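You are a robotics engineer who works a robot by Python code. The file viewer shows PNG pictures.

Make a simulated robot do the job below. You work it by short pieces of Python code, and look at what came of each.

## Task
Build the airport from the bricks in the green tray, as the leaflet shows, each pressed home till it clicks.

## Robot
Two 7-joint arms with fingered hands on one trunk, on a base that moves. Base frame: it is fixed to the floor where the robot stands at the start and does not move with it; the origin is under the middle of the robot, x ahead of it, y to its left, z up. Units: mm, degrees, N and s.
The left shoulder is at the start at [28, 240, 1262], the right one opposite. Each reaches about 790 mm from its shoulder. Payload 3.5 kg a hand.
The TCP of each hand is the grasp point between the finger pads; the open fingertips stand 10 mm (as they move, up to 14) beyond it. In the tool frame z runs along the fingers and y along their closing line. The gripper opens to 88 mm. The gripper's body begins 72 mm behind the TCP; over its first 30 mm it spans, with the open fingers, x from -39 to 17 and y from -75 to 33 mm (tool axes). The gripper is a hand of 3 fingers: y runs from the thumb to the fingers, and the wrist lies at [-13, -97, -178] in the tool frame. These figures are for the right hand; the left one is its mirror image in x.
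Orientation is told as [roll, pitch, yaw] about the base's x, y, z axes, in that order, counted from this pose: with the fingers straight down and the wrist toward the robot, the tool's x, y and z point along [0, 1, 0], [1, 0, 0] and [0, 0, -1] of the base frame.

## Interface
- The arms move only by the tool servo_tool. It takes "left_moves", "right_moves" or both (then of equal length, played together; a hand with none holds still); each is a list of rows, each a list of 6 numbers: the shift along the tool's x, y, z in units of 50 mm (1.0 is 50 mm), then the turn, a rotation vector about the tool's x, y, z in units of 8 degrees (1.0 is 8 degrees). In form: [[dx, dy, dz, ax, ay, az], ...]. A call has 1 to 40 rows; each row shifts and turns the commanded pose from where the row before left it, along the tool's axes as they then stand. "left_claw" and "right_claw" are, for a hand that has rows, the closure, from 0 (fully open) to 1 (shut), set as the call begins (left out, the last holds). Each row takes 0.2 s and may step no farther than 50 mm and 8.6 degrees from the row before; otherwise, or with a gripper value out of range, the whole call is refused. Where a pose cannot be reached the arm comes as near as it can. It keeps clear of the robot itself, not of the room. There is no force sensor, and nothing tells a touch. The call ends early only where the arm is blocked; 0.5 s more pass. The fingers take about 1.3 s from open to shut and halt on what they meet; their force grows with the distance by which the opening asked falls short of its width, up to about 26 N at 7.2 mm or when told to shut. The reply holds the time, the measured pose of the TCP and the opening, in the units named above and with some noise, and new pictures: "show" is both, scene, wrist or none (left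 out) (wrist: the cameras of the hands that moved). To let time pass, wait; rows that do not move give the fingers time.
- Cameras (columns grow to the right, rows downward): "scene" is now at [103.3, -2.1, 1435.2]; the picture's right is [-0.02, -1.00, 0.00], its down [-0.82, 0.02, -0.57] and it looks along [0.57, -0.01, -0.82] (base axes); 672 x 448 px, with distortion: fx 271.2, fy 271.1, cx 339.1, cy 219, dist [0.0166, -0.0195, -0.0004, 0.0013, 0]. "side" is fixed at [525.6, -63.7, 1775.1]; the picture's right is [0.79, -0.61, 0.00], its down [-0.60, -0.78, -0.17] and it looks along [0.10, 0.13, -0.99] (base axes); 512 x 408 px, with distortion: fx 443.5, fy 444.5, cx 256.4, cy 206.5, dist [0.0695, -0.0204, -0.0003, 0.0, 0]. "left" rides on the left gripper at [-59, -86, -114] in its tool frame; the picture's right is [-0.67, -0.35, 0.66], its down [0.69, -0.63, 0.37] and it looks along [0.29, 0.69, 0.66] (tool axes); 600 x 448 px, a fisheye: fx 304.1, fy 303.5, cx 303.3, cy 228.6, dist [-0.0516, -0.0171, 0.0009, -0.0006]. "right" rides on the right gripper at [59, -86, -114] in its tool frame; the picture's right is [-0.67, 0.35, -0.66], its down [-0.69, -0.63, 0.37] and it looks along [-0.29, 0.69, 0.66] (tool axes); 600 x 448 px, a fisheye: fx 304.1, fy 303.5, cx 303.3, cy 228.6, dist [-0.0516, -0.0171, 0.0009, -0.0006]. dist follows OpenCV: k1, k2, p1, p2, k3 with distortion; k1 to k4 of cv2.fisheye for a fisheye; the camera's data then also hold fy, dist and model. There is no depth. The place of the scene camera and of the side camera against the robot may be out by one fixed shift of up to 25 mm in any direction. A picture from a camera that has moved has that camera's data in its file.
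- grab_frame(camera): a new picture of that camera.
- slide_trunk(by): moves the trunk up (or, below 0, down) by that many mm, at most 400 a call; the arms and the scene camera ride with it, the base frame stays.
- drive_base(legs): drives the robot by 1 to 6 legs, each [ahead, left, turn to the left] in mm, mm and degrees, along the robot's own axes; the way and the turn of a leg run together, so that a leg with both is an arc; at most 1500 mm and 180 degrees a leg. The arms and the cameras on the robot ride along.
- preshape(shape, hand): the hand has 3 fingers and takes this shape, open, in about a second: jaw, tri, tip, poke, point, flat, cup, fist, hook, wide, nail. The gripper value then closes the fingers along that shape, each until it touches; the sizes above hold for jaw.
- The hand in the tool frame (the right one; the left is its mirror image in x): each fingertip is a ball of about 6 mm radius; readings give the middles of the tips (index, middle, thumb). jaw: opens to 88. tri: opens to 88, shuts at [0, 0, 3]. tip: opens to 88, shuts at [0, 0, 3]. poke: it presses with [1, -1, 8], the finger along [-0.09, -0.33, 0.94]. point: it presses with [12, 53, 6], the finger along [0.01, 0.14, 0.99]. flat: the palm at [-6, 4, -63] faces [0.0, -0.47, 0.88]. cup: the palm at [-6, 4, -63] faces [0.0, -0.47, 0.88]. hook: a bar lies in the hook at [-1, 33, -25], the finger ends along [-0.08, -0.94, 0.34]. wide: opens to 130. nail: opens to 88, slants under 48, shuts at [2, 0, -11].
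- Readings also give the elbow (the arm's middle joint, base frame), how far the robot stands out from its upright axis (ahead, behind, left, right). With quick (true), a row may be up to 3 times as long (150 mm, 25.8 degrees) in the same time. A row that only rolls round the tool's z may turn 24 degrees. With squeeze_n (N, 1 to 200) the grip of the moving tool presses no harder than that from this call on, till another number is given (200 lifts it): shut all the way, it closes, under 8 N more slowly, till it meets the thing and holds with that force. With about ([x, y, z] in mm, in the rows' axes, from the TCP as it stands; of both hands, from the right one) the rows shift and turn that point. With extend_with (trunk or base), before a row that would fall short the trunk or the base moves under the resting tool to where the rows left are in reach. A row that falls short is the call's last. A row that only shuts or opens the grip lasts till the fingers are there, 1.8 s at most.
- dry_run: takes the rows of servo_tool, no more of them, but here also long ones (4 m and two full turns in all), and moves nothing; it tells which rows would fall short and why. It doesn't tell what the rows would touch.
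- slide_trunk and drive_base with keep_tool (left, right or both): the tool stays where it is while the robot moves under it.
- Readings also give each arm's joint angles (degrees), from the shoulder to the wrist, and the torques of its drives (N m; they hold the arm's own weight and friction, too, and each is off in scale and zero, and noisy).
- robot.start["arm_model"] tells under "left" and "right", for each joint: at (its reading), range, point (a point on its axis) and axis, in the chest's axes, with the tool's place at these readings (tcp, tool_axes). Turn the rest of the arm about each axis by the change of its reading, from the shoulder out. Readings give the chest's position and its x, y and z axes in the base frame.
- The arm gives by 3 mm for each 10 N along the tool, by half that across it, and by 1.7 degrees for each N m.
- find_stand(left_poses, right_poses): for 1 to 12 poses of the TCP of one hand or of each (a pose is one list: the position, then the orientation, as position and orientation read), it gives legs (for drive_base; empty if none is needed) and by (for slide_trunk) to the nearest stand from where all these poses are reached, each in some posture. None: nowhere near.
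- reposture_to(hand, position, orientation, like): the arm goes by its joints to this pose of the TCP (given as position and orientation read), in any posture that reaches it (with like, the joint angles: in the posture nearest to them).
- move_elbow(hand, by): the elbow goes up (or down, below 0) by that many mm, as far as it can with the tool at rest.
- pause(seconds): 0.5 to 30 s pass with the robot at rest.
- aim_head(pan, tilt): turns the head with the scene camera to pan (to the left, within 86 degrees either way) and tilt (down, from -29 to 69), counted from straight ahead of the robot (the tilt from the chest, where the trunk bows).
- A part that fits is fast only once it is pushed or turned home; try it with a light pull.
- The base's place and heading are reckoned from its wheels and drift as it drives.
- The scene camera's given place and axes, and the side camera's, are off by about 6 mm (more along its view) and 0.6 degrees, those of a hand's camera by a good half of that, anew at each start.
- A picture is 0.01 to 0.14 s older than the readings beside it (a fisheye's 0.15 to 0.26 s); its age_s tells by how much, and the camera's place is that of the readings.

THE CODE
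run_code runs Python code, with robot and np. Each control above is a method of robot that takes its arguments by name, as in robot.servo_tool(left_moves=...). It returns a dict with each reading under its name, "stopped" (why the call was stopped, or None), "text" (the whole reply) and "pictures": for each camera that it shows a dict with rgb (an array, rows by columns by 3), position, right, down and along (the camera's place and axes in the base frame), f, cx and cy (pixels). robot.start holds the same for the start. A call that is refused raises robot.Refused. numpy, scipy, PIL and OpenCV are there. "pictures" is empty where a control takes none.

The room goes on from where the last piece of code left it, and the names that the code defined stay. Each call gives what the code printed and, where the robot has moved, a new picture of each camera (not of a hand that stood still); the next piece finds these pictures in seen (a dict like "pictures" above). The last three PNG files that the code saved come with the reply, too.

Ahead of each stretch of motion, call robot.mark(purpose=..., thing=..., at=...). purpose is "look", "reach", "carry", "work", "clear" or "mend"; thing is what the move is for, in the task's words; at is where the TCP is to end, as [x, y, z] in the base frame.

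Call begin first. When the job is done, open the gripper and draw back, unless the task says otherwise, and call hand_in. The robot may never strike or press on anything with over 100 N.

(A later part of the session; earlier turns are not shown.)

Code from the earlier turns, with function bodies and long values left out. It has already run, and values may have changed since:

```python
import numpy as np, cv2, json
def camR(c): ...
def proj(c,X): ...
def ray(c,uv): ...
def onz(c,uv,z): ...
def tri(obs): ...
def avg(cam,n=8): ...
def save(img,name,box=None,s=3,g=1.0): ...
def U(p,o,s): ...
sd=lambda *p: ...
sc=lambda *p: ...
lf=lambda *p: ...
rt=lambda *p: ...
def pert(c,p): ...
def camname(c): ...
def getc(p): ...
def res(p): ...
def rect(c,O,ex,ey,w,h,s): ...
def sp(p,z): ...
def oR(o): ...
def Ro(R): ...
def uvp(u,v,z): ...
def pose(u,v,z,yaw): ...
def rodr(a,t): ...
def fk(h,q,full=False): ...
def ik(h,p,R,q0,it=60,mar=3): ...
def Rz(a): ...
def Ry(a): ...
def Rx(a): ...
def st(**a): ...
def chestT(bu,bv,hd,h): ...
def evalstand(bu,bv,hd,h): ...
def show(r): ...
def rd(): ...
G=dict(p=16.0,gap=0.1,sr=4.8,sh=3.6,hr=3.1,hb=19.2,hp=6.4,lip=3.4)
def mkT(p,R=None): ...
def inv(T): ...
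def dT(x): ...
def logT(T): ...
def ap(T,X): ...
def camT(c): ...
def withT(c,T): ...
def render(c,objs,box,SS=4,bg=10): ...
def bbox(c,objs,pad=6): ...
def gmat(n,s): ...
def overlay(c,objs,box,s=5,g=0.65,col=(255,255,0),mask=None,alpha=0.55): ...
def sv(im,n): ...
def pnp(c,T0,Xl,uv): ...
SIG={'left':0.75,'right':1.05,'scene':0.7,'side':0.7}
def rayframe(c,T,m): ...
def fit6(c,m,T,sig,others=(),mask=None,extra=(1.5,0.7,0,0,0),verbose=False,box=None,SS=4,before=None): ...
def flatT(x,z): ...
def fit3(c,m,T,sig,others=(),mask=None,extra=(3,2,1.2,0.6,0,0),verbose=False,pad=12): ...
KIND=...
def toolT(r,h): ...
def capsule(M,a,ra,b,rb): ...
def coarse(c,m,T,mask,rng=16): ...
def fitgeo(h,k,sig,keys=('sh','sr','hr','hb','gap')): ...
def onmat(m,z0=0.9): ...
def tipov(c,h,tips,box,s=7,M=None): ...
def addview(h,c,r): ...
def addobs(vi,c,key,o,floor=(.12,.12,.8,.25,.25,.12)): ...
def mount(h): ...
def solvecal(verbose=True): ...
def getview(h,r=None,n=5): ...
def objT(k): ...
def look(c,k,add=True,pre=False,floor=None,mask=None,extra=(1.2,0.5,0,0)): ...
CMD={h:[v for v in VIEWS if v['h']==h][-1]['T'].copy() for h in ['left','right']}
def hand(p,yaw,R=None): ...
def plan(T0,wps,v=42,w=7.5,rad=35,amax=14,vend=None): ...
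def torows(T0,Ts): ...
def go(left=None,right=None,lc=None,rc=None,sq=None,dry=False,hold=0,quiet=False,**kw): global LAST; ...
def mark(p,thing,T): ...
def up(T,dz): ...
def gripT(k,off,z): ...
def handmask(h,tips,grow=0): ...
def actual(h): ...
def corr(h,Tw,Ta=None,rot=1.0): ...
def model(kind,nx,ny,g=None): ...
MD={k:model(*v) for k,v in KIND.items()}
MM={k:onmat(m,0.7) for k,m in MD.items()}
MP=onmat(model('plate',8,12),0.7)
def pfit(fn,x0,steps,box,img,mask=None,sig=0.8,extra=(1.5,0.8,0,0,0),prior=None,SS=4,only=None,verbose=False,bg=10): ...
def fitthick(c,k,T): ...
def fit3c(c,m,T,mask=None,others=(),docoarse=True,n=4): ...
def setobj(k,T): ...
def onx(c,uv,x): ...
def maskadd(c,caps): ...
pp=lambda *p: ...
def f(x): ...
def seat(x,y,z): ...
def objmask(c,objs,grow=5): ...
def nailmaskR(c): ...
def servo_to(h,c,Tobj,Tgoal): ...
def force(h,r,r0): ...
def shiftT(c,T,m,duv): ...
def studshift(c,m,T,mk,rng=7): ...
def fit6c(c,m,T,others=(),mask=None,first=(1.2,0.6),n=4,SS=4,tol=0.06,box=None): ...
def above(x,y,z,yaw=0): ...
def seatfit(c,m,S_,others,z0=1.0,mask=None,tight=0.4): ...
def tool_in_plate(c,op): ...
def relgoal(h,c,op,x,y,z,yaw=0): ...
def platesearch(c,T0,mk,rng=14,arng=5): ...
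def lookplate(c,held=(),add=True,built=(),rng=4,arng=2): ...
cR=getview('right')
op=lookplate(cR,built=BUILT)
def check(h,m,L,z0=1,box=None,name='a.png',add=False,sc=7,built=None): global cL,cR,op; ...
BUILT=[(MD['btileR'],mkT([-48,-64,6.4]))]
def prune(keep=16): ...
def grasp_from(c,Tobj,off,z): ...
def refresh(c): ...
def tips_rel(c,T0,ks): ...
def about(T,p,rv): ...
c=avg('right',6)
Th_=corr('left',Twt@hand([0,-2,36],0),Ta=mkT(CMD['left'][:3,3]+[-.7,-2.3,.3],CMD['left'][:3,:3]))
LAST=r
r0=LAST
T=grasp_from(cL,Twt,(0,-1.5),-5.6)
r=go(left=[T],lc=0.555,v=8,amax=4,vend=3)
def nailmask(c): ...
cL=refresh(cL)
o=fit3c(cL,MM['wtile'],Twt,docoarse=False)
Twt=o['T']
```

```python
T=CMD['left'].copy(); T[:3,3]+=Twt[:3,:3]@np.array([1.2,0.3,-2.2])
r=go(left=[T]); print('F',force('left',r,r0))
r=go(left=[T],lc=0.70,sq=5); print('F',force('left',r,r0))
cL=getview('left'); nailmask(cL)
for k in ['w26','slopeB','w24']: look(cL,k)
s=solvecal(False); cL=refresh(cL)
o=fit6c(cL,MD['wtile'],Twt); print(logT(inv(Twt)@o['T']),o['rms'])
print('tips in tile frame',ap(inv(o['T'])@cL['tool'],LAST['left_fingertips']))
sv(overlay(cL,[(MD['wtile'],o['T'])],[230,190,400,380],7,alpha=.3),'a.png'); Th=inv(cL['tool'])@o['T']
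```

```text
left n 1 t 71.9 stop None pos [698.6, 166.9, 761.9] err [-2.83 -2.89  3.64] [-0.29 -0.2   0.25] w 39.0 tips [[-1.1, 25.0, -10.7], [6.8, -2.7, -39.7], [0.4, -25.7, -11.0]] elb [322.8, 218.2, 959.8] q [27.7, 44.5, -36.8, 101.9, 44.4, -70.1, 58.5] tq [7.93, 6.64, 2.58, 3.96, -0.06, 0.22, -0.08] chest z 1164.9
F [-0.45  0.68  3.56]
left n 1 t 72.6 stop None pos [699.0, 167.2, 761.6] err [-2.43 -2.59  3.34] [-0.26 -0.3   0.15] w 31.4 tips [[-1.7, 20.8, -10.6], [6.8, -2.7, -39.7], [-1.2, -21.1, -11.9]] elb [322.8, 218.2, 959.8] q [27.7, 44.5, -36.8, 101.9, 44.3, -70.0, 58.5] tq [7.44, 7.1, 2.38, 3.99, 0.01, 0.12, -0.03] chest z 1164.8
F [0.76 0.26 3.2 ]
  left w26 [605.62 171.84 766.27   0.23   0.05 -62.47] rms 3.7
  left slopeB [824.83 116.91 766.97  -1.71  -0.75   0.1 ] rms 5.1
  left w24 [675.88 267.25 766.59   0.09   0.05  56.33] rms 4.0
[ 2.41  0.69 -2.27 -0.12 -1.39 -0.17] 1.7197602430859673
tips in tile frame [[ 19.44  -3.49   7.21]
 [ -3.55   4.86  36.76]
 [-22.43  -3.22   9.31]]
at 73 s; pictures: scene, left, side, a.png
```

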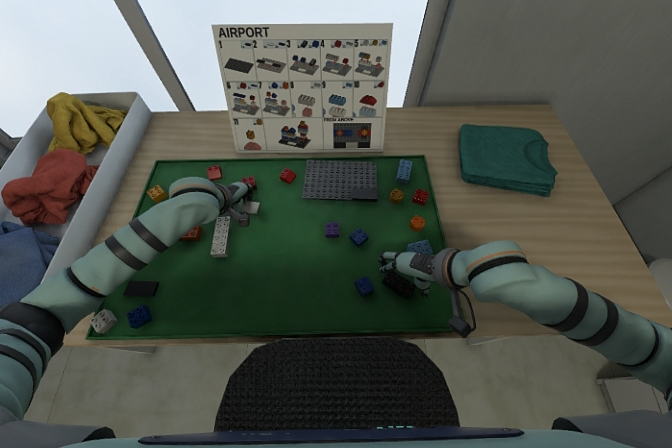

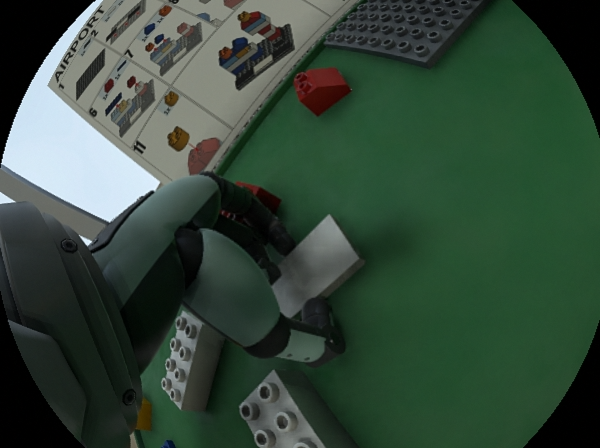

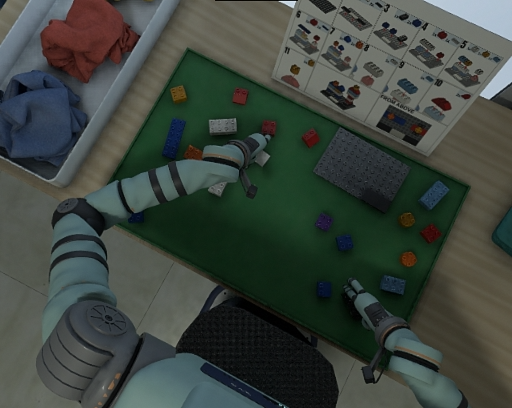

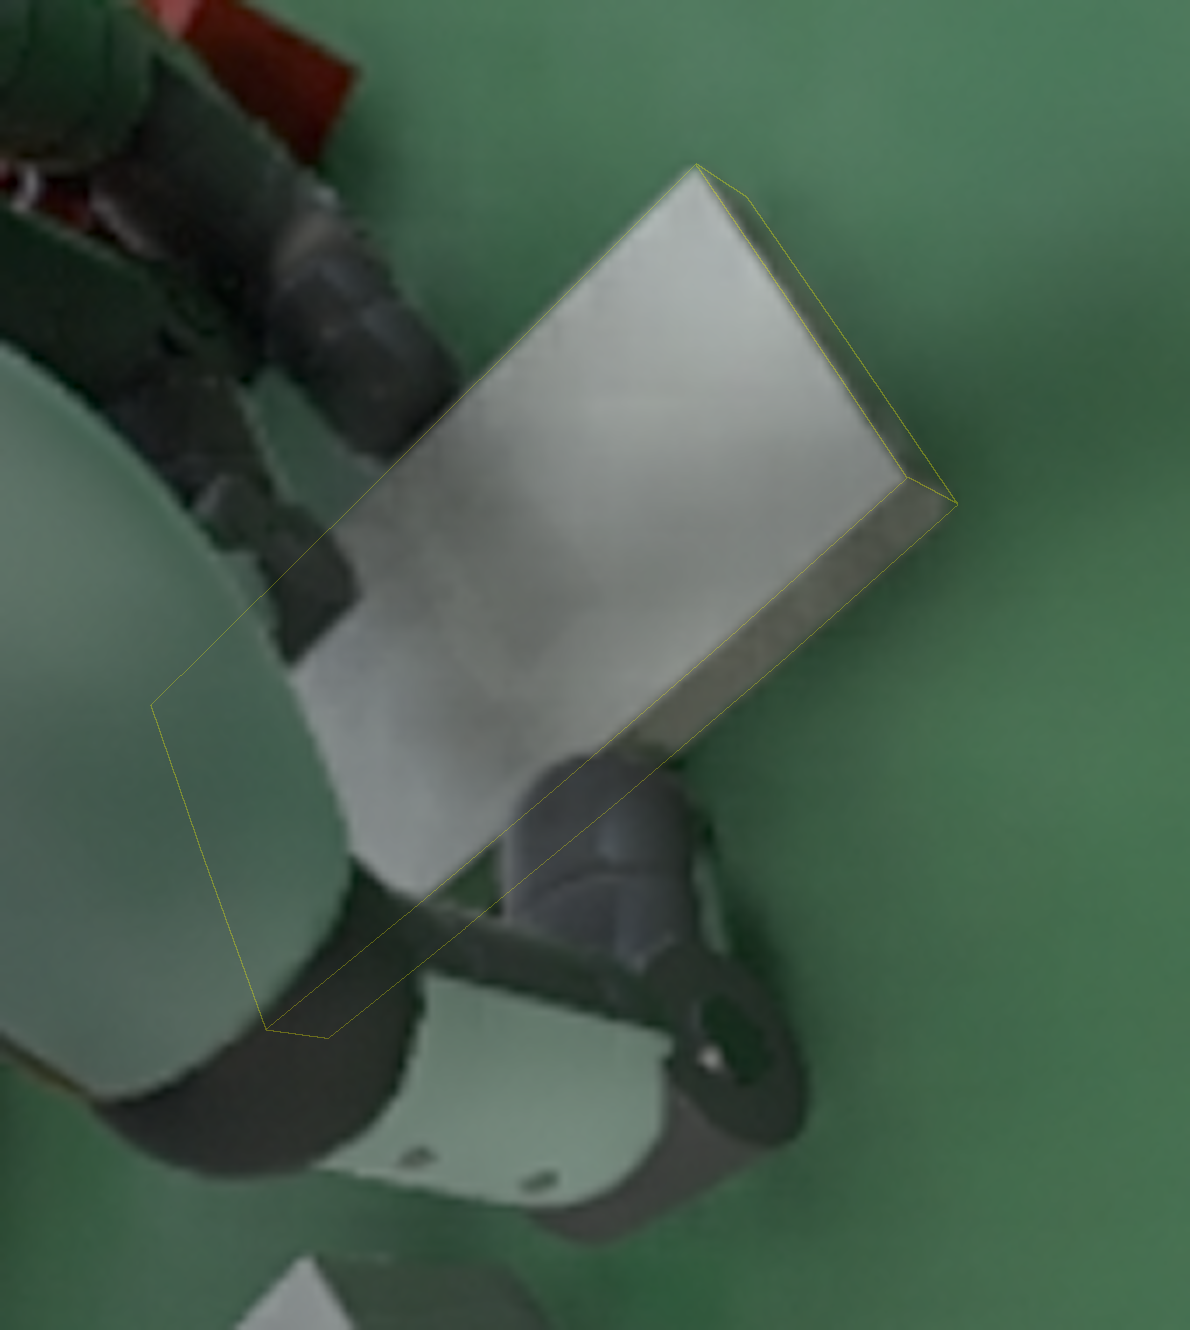

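```python
Th0=inv(cL['tool'])@Twt
T=up(CMD['left'],36); mark('carry','white tile',T)
r=go(left=[T],v=8,amax=6)
cL=getview('left'); nailmask(cL)
sv(overlay(cL,[(MD['wtile'],cL['tool']@Th0)],[230,190,400,380],7,alpha=.3),'a.png')
```

```text
left n 6 t 74.3 stop None pos [699.6, 168.1, 794.6] err [-1.83 -1.69  0.34] [-0.19 -0.18  0.15] w 24.7 tips [[-1.8, 17.2, -10.7], [6.6, -3.3, -42.6], [-1.0, -20.8, -12.6]] elb [322.3, 227.6, 970.6] q [29.2, 46.7, -35.0, 106.5, 49.3, -76.0, 60.8] tq [9.32, 7.44, 3.53, 4.77, -0.21, 0.38, -0.02] chest z 1163.6
at 74 s; pictures: scene, left, side, a.png
```

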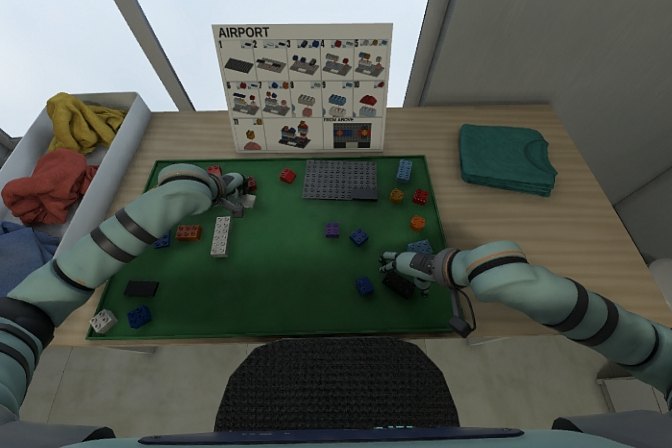

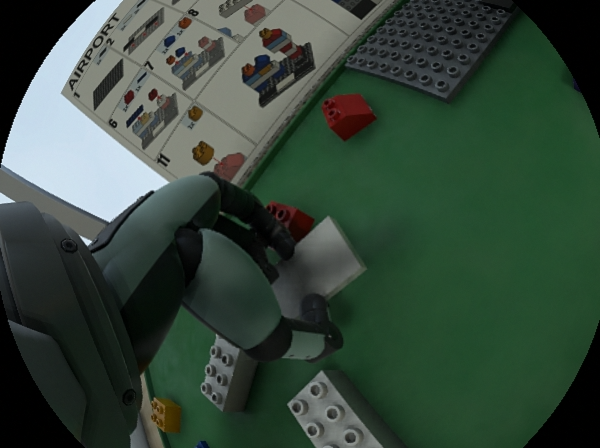

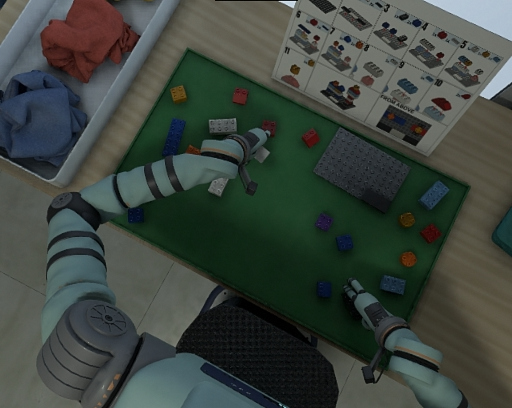

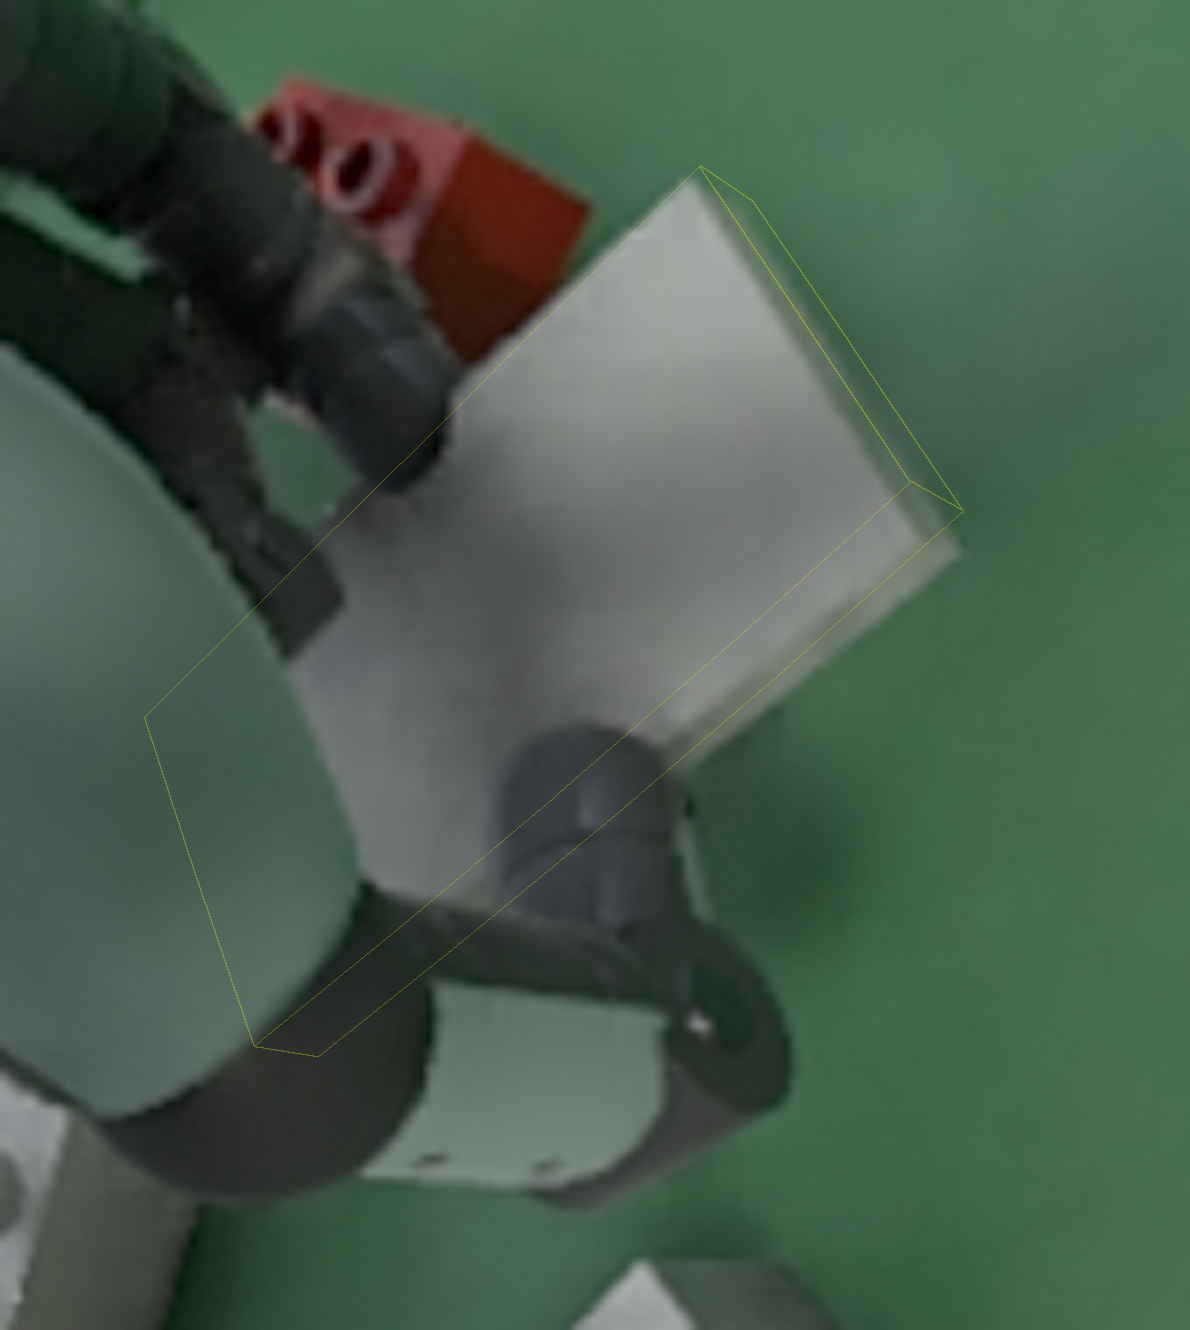

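```python
cL['mask']&=objmask(cL,[(MM['redA'],objT('redA'))],3)|(~objmask(cL,[(MD['wtile'],cL['tool']@Th0@dT([-2,0,-2,0,-8,0]))],0)&False)
T0=cL['tool']@Th0@dT([-2,0,-2,0,-8,0])
nailmask(cL)
o=fit6c(cL,MD['wtile'],T0,others=[(MM['redA'],objT('redA'))],first=(2.5,2,1.5,1,.5),n=5); print(logT(inv(cL['tool']@Th0)@o['T']),o['rms'],o['sd'])
def fitdims(c,k,T,keys,others=()):
    F,d=rayframe(c,T,MD[k]); Fi=inv(F); box=bbox(c,[(MD[k],T)],9); pre=list(others)
    def f(x):
        g=dict(G)
        for i,kk in enumerate(keys): g[kk]=G[kk]+x[6+i]
        return c,pre+[(model(*KIND[k],g),F@dT(x[:6])@Fi@T)]
    o=pfit(f,np.zeros(6+len(keys)),[.25,.25,1.5,1,1,.6]+[.3]*len(keys),box,c['rgb'],c['mask'],SIG[c['h']],(0,0,0,0,0,0),SS=5,only=[len(pre)],prior=(np.zeros(6+len(keys)),[9]*6+[2]*len(keys)))
    print(o['x'],o['sd'],o['rms']); return f(o['x'])[1][-1]
mt_,T_=fitdims(cL,'wtile',o['T'],['hp'],[(MM['redA'],objT('redA'))])
print(logT(inv(cL['tool']@Th0)@T_))
print('tips in tile frame',ap(inv(o['T'])@cL['tool'],LAST['left_fingertips']))
sv(overlay(cL,[(MD['wtile'],o['T'])],[230,190,400,380],7,alpha=.3),'a.png'); Th=inv(cL['tool'])@o['T']
```

```text
[ 1.53  1.49 -0.77 -0.06 -9.86 -3.41] 1.6257671672118 [0.05 0.05 0.19 0.19 0.22 0.1 ]
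[ 0.11  0.09 -0.63  0.52  0.4   0.27 -0.05] [0.06 0.07 0.32 0.22 0.25 0.13 0.08] 1.6289490998296356
[ 1.1   1.37 -0.27  0.01 -9.16 -3.32]
tips in tile frame [[ 17.59  -3.42   3.32]
 [  2.19   3.86  38.22]
 [-19.54  -4.97  11.5 ]]
at 74 s; pictures: a.png
```

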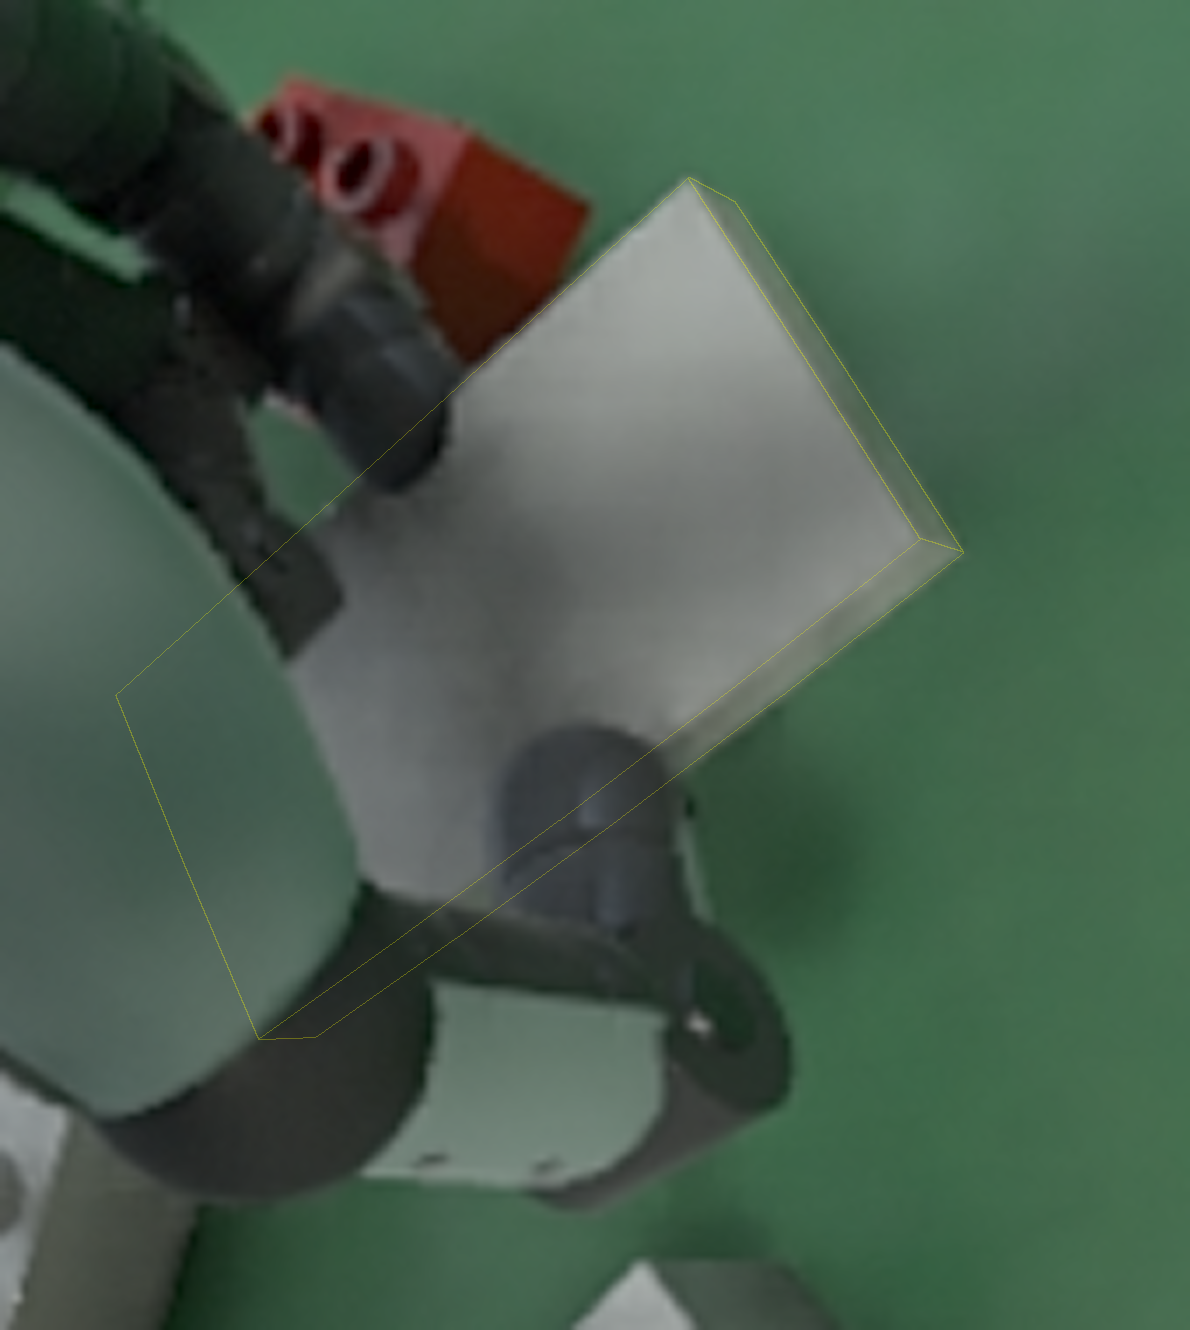

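```python
s=solvecal(False)
Lw=mkT([-48,0,6.4])
def tilt(z,a,dy=0.3): return dT([0,dy,z,0,a,0])
Tt=corr('left',objT('plate')@Lw@tilt(13,-7)@inv(Th),Ta=cL['tool'])
mid=Tt.copy(); mid[2,3]=CMD['left'][2,3]+4
mark('carry','white tile',Tt)
go(left=[up(CMD['left'],4),mid,Tt],v=28,amax=7,rad=14,dry=True)
r=go(left=[up(CMD['left'],4),mid,Tt],v=28,amax=7,rad=14,vend=5); r0=r
def measure_held(h,k,Th,L,nail=False,others=True,name='a.png',first=(1.2,.6),show=True,add=True):
    global op,cL,cR
    c=getview(h)
    if nail: nailmask(c)
    else: c['mask']=handmask(h,LAST[h+'_fingertips'],1)
    op=lookplate(c,[(MD[k],c['tool']@Th)],built=BUILT,add=add); S_=op['T']@L
    bl=[(MP,op['T'])]+[(m,op['T']@l) for m,l in order(c,op['T'])]
    ot=fit6c(c,MD[k],c['tool']@Th,others=bl,first=first)
    print(' held rel seat',logT(inv(S_)@ot['T']),'sd',ot['sd'],'rms',round(ot['rms'],2)); print(' by earlier hold',logT(inv(S_)@c['tool']@Th))
    if show: sv(overlay(c,bl+[(MD[k],ot['T'])],bbox(c,[(MD[k],ot['T']),(MD[k],S_)],22),7,alpha=.25,g=0.55),name)
    if h=='left': cL=c
    else: cR=c
    return c,ot['T'],S_
def order(c,Tp): return sorted(BUILT,key=lambda b:(round(b[1][2,3]),-np.linalg.norm(ap(Tp,b[1][:3,3])-c['position'])))
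c,Tobj,S_=measure_held('left','wtile',Th,Lw,nail=True)
print('tips rel seat',ap(inv(S_)@c['tool'],LAST['left_fingertips']))
```

```text
every row is in reach
left fingertips at the last pose, as now bent (base frame): [[845.0, -27.0, 793.0], [825.0, -26.0, 825.0], [811.0, -41.0, 795.0]]
left n 14 t 78.2 stop None pos [827.2, -30.7, 781.8] err [-2.96 -0.05  0.9 ] [-0.11  0.03 -0.15] w 24.7 tips [[-1.5, 18.2, -10.5], [6.9, -3.4, -40.2], [-1.6, -20.5, -9.9]] elb [488.8, 79.2, 951.2] q [49.2, 9.1, -46.5, 77.8, 36.4, -94.1, 85.6] tq [11.76, -0.18, 2.38, 6.11, -0.29, 0.19, -0.04] chest z 1165.1
 plate search [-2.5  1.5  0. ] [872.19 -11.25 765.48   0.21  -0.03  21.06] rms 5.31
 held rel seat [-0.53  0.53 12.14 -2.16 -8.54  0.44] sd [0.08 0.1  0.42 0.26 0.32 0.18] rms 2.11
 by earlier hold [ 0.08  0.27 14.6  -0.11 -6.77 -0.2 ]
tips rel seat [[ 18.12  -2.85  19.73]
 [ -2.47   4.48  50.41]
 [-20.49  -5.21  21.02]]
at 78 s; pictures: scene, left, side, a.png
```

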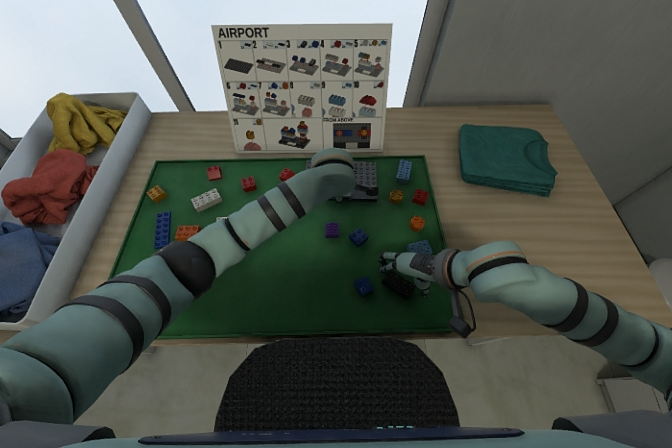

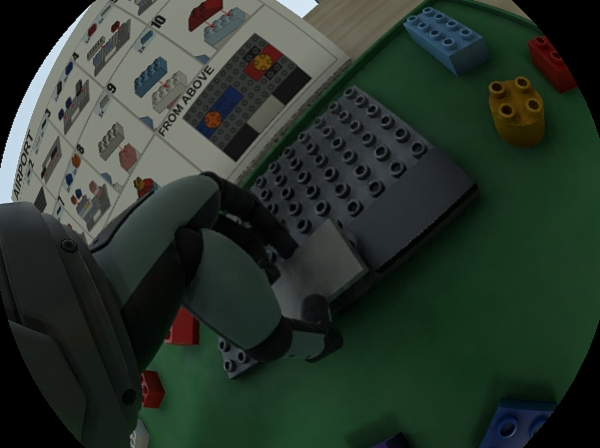

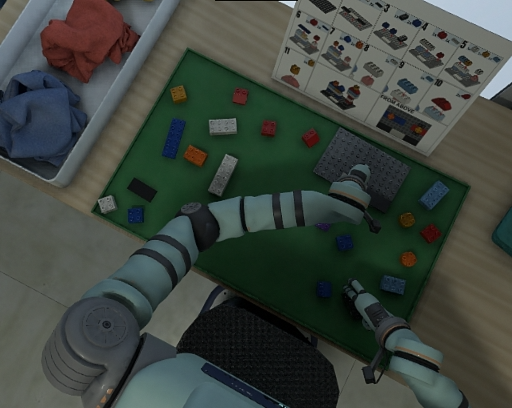

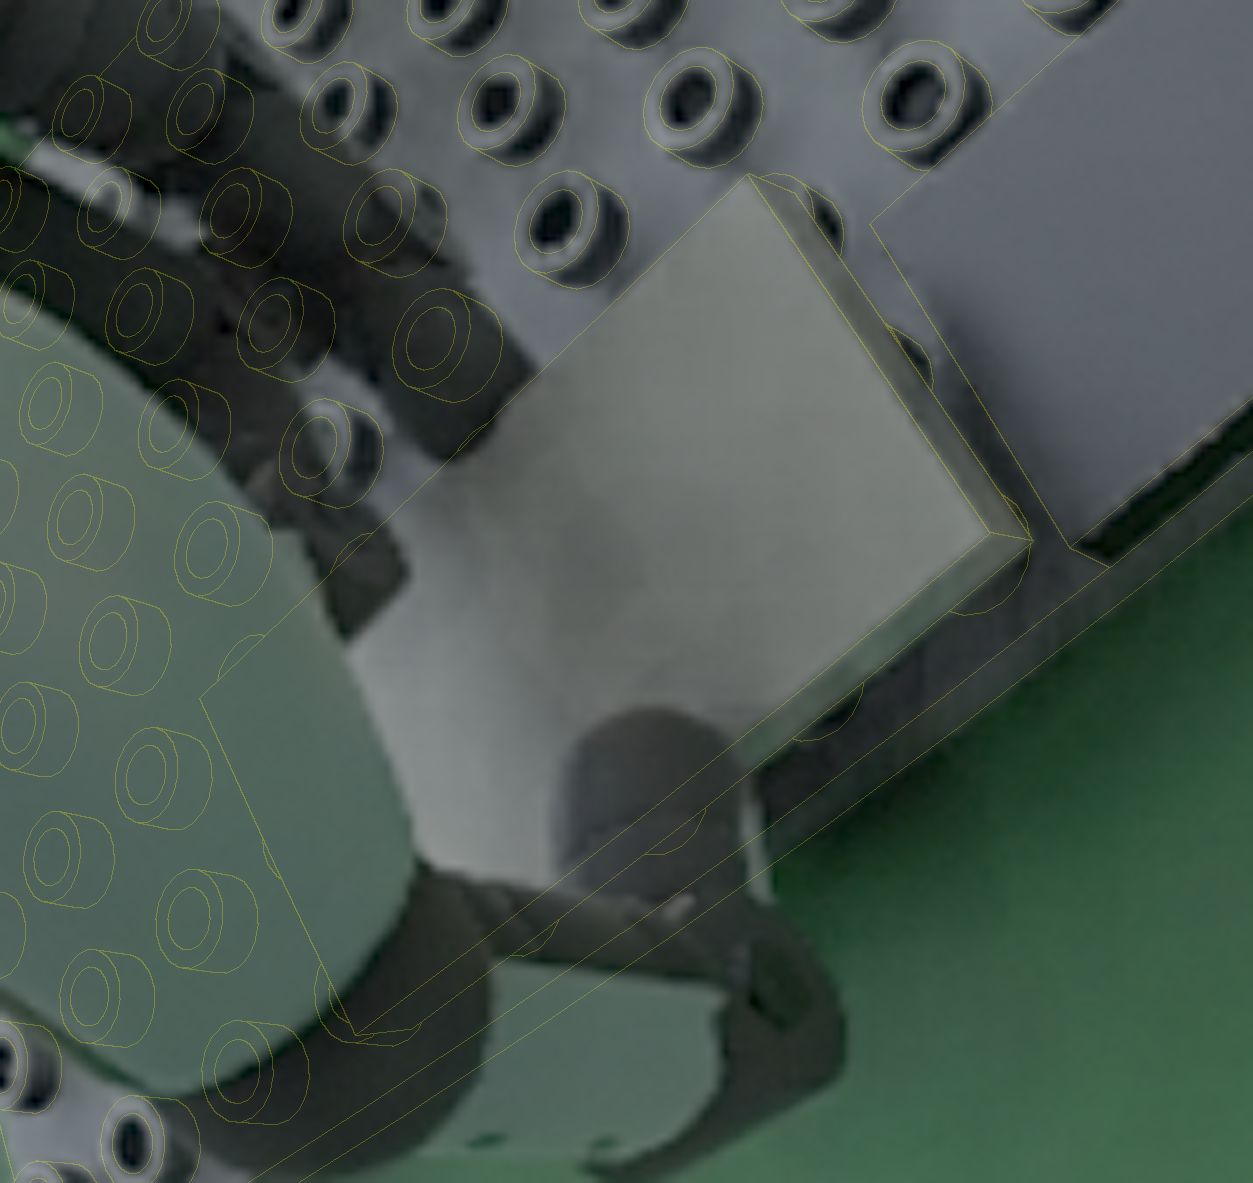

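```python
Th=inv(c['tool'])@Tobj
Ta=servo_to('left',c,Tobj,S_@tilt(8,-7,0.35)); Tb=servo_to('left',c,Tobj,S_@tilt(3.4,-7,0.35))
mark('carry','white tile',Tb)
r=go(left=[Ta,Tb],v=3,amax=3,vend=1.5,w=2,rad=1); print('F',force('left',r,r0))
c,Tobj,S_=measure_held('left','wtile',Th,Lw,nail=True)
print('tips rel seat',ap(inv(S_)@c['tool'],LAST['left_fingertips']))
```

```text
left n 5 t 79.4 stop None pos [827.6, -32.0, 773.2] err [-3.02 -1.44  1.16] [-0.09 -0.42  0.21] w 25.3 tips [[-2.3, 19.5, -9.8], [6.9, -3.4, -40.2], [-1.6, -20.5, -9.9]] elb [491.9, 73.7, 952.7] q [50.0, 7.7, -47.1, 74.6, 36.3, -94.6, 85.1] tq [11.75, -0.92, 2.28, 5.66, -0.3, 0.23, -0.04] chest z 1165.1
F [-0.52  0.44  0.95]
 plate search [-1.5 -1.   0. ] [873.85 -13.15 765.47   0.16  -0.08  21.08] rms 5.72
 held rel seat [-1.82  1.93  5.13  0.15 -6.24  1.04] sd [0.09 0.08 0.43 0.3  0.31 0.14] rms 2.24
 by earlier hold [-0.44  2.06  4.23  0.   -7.4   0.34]
tips rel seat [[ 19.64  -2.28  10.5 ]
 [ -1.62   4.56  42.66]
 [-20.23  -4.03  13.29]]
at 79 s; pictures: scene, left, side, a.png
```

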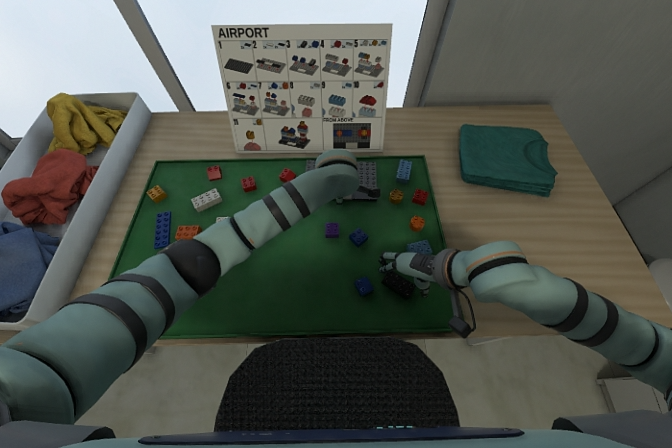

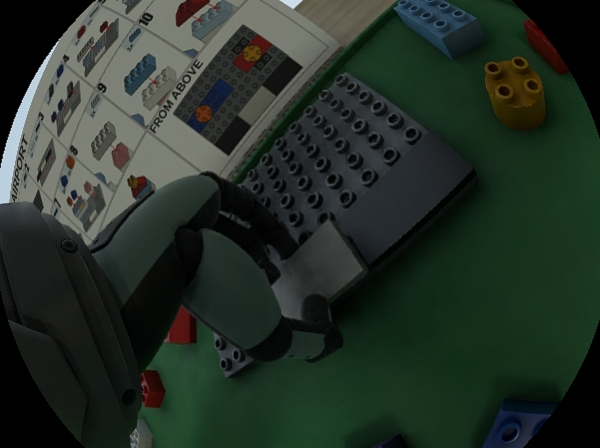

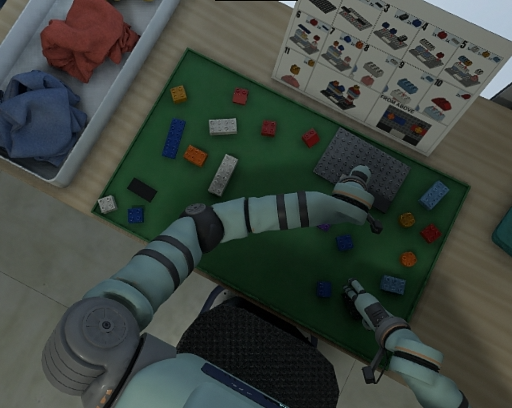

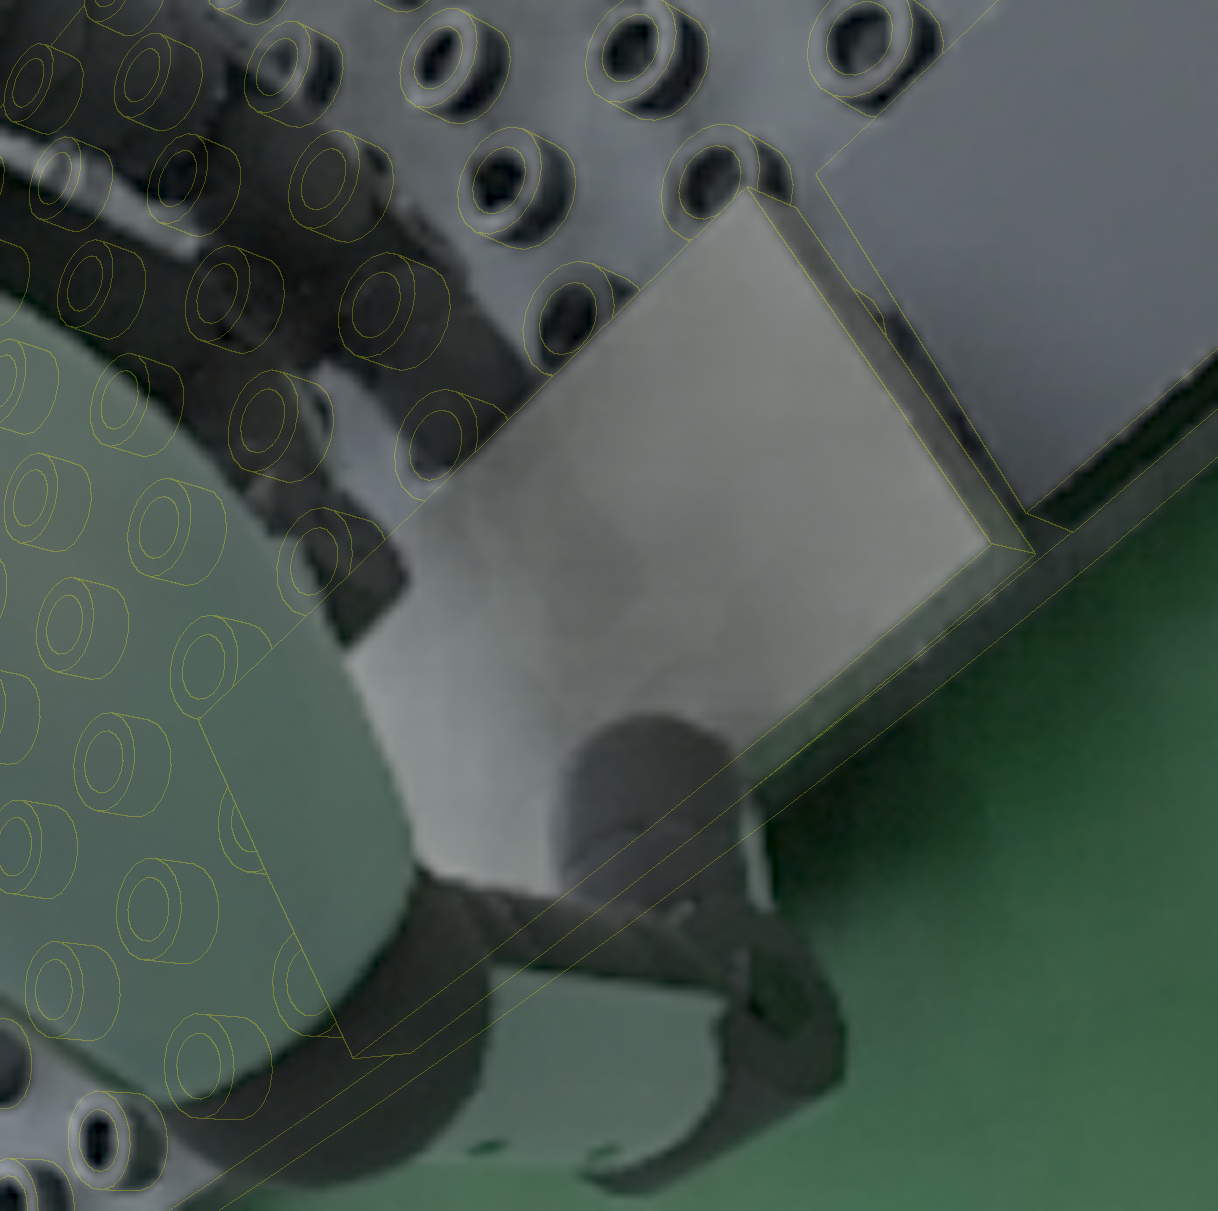

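```python
Th=inv(c['tool'])@Tobj
Tb=servo_to('left',c,Tobj,S_@dT([-0.2,0.45,5.2,0.1,-6.5,0.2]))
r=go(left=[Tb],v=1.5,amax=2,w=1); print('F',force('left',r,r0))
c,Tobj,S_=measure_held('left','wtile',Th,Lw,nail=True)
print('tips rel seat',ap(inv(S_)@c['tool'],LAST['left_fingertips']))
```

```text
left n 2 t 80.3 stop None pos [830.6, -32.9, 774.4] err [-2.04 -1.52  2.28] [0.06 0.03 0.13] w 25.3 tips [[-2.3, 19.5, -9.8], [6.9, -3.4, -40.2], [-1.6, -20.5, -9.9]] elb [493.8, 75.4, 953.0] q [50.6, 7.5, -47.3, 73.7, 36.5, -93.7, 84.0] tq [11.64, 0.07, 2.2, 5.4, -0.32, 0.26, -0.07] chest z 1165.1
F [-1.52  0.41  2.18]
 plate search [ 0. -1.  0.] [874.11 -13.6  766.71   0.26  -0.04  21.24] rms 5.32
 held rel seat [ -0.15   0.12   5.56   0.11 -13.73  -0.18] sd [0.08 0.06 0.3  0.24 0.28 0.11] rms 2.12
 by earlier hold [-0.02  1.03  3.86  0.21 -6.15 -0.05]
tips rel seat [[ 21.36  -3.59   9.19]
 [  0.29   3.58  41.4 ]
 [-18.53  -4.6   12.04]]
at 80 s; pictures: scene, side, a.png
```

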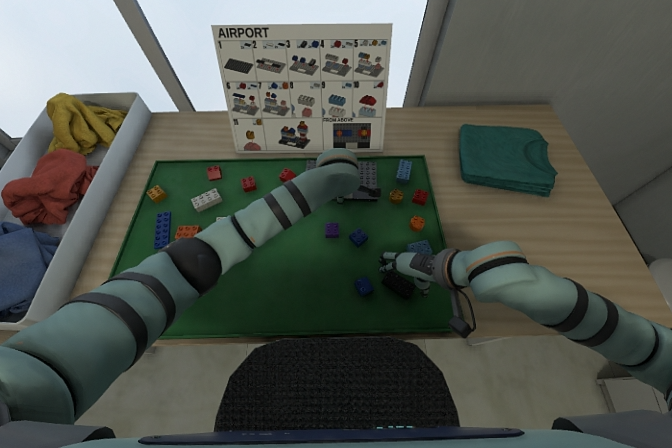

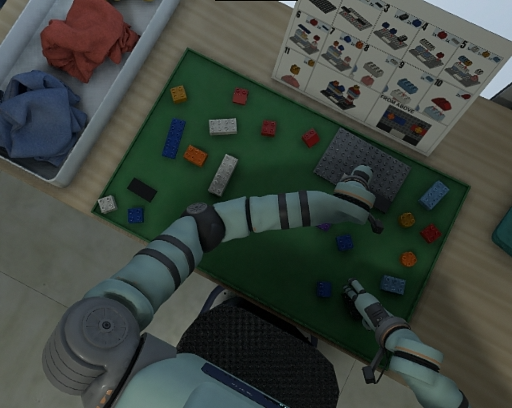

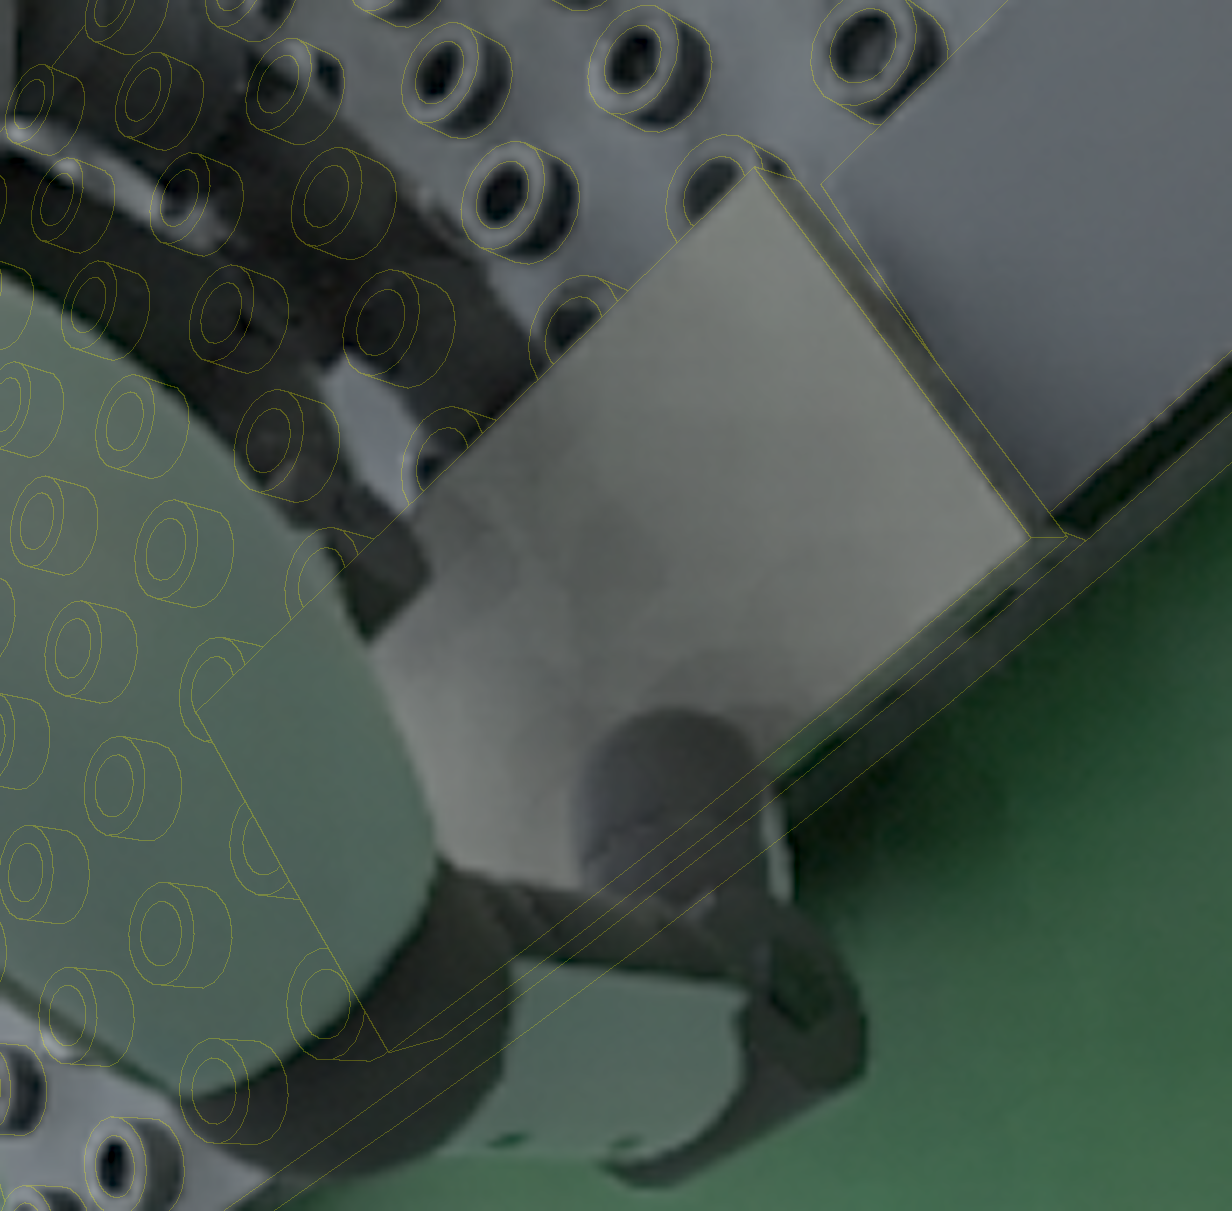

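```python
mark('clear','white tile',up(CMD['left'],1))
r=go(left=[up(CMD['left'],1.0)],lc=0.58,hold=1); print('F',force('left',r,r0))
cL=getview('left'); nailmask(cL)
op=lookplate(cL,[(MD['wtile'],objT('plate')@Lw@mkT([0,0,4]))],built=BUILT); S_=op['T']@Lw
bl=[(MP,op['T'])]+[(m,op['T']@l) for m,l in BUILT]
ot=fit6c(cL,MD['wtile'],S_@dT([0,0,3.5,0,-4,0]),others=bl,first=(2.5,2,1.2,.6)); print(logT(inv(S_)@ot['T']),ot['rms'])
sv(overlay(cL,bl+[(MD['wtile'],ot['T'])],bbox(cL,[(MD['wtile'],S_)],22),7,alpha=.25,g=0.55),'a.png')
```

```text
left n 2 t 81.1 stop None pos [830.6, -33.1, 774.0] err [-2.04 -1.72  0.88] [0.06 0.03 0.13] w 35.4 tips [[-1.6, 24.4, -11.4], [6.9, -3.4, -40.2], [-0.4, -24.4, -11.5]] elb [493.0, 73.8, 955.2] q [50.5, 7.6, -47.2, 73.9, 36.5, -93.8, 84.0] tq [12.19, -0.98, 2.28, 5.79, -0.25, 0.27, -0.01] chest z 1165.1
F [-0.39  0.66  0.55]
 plate search [-0.5 -0.5  0. ] [873.9  -13.6  766.54   0.31  -0.08  21.25] rms 5.19
[ 0.18  0.25  4.56  0.01 -8.21  0.03] 2.281685952553771
at 81 s; pictures: scene, left, side, a.png
```

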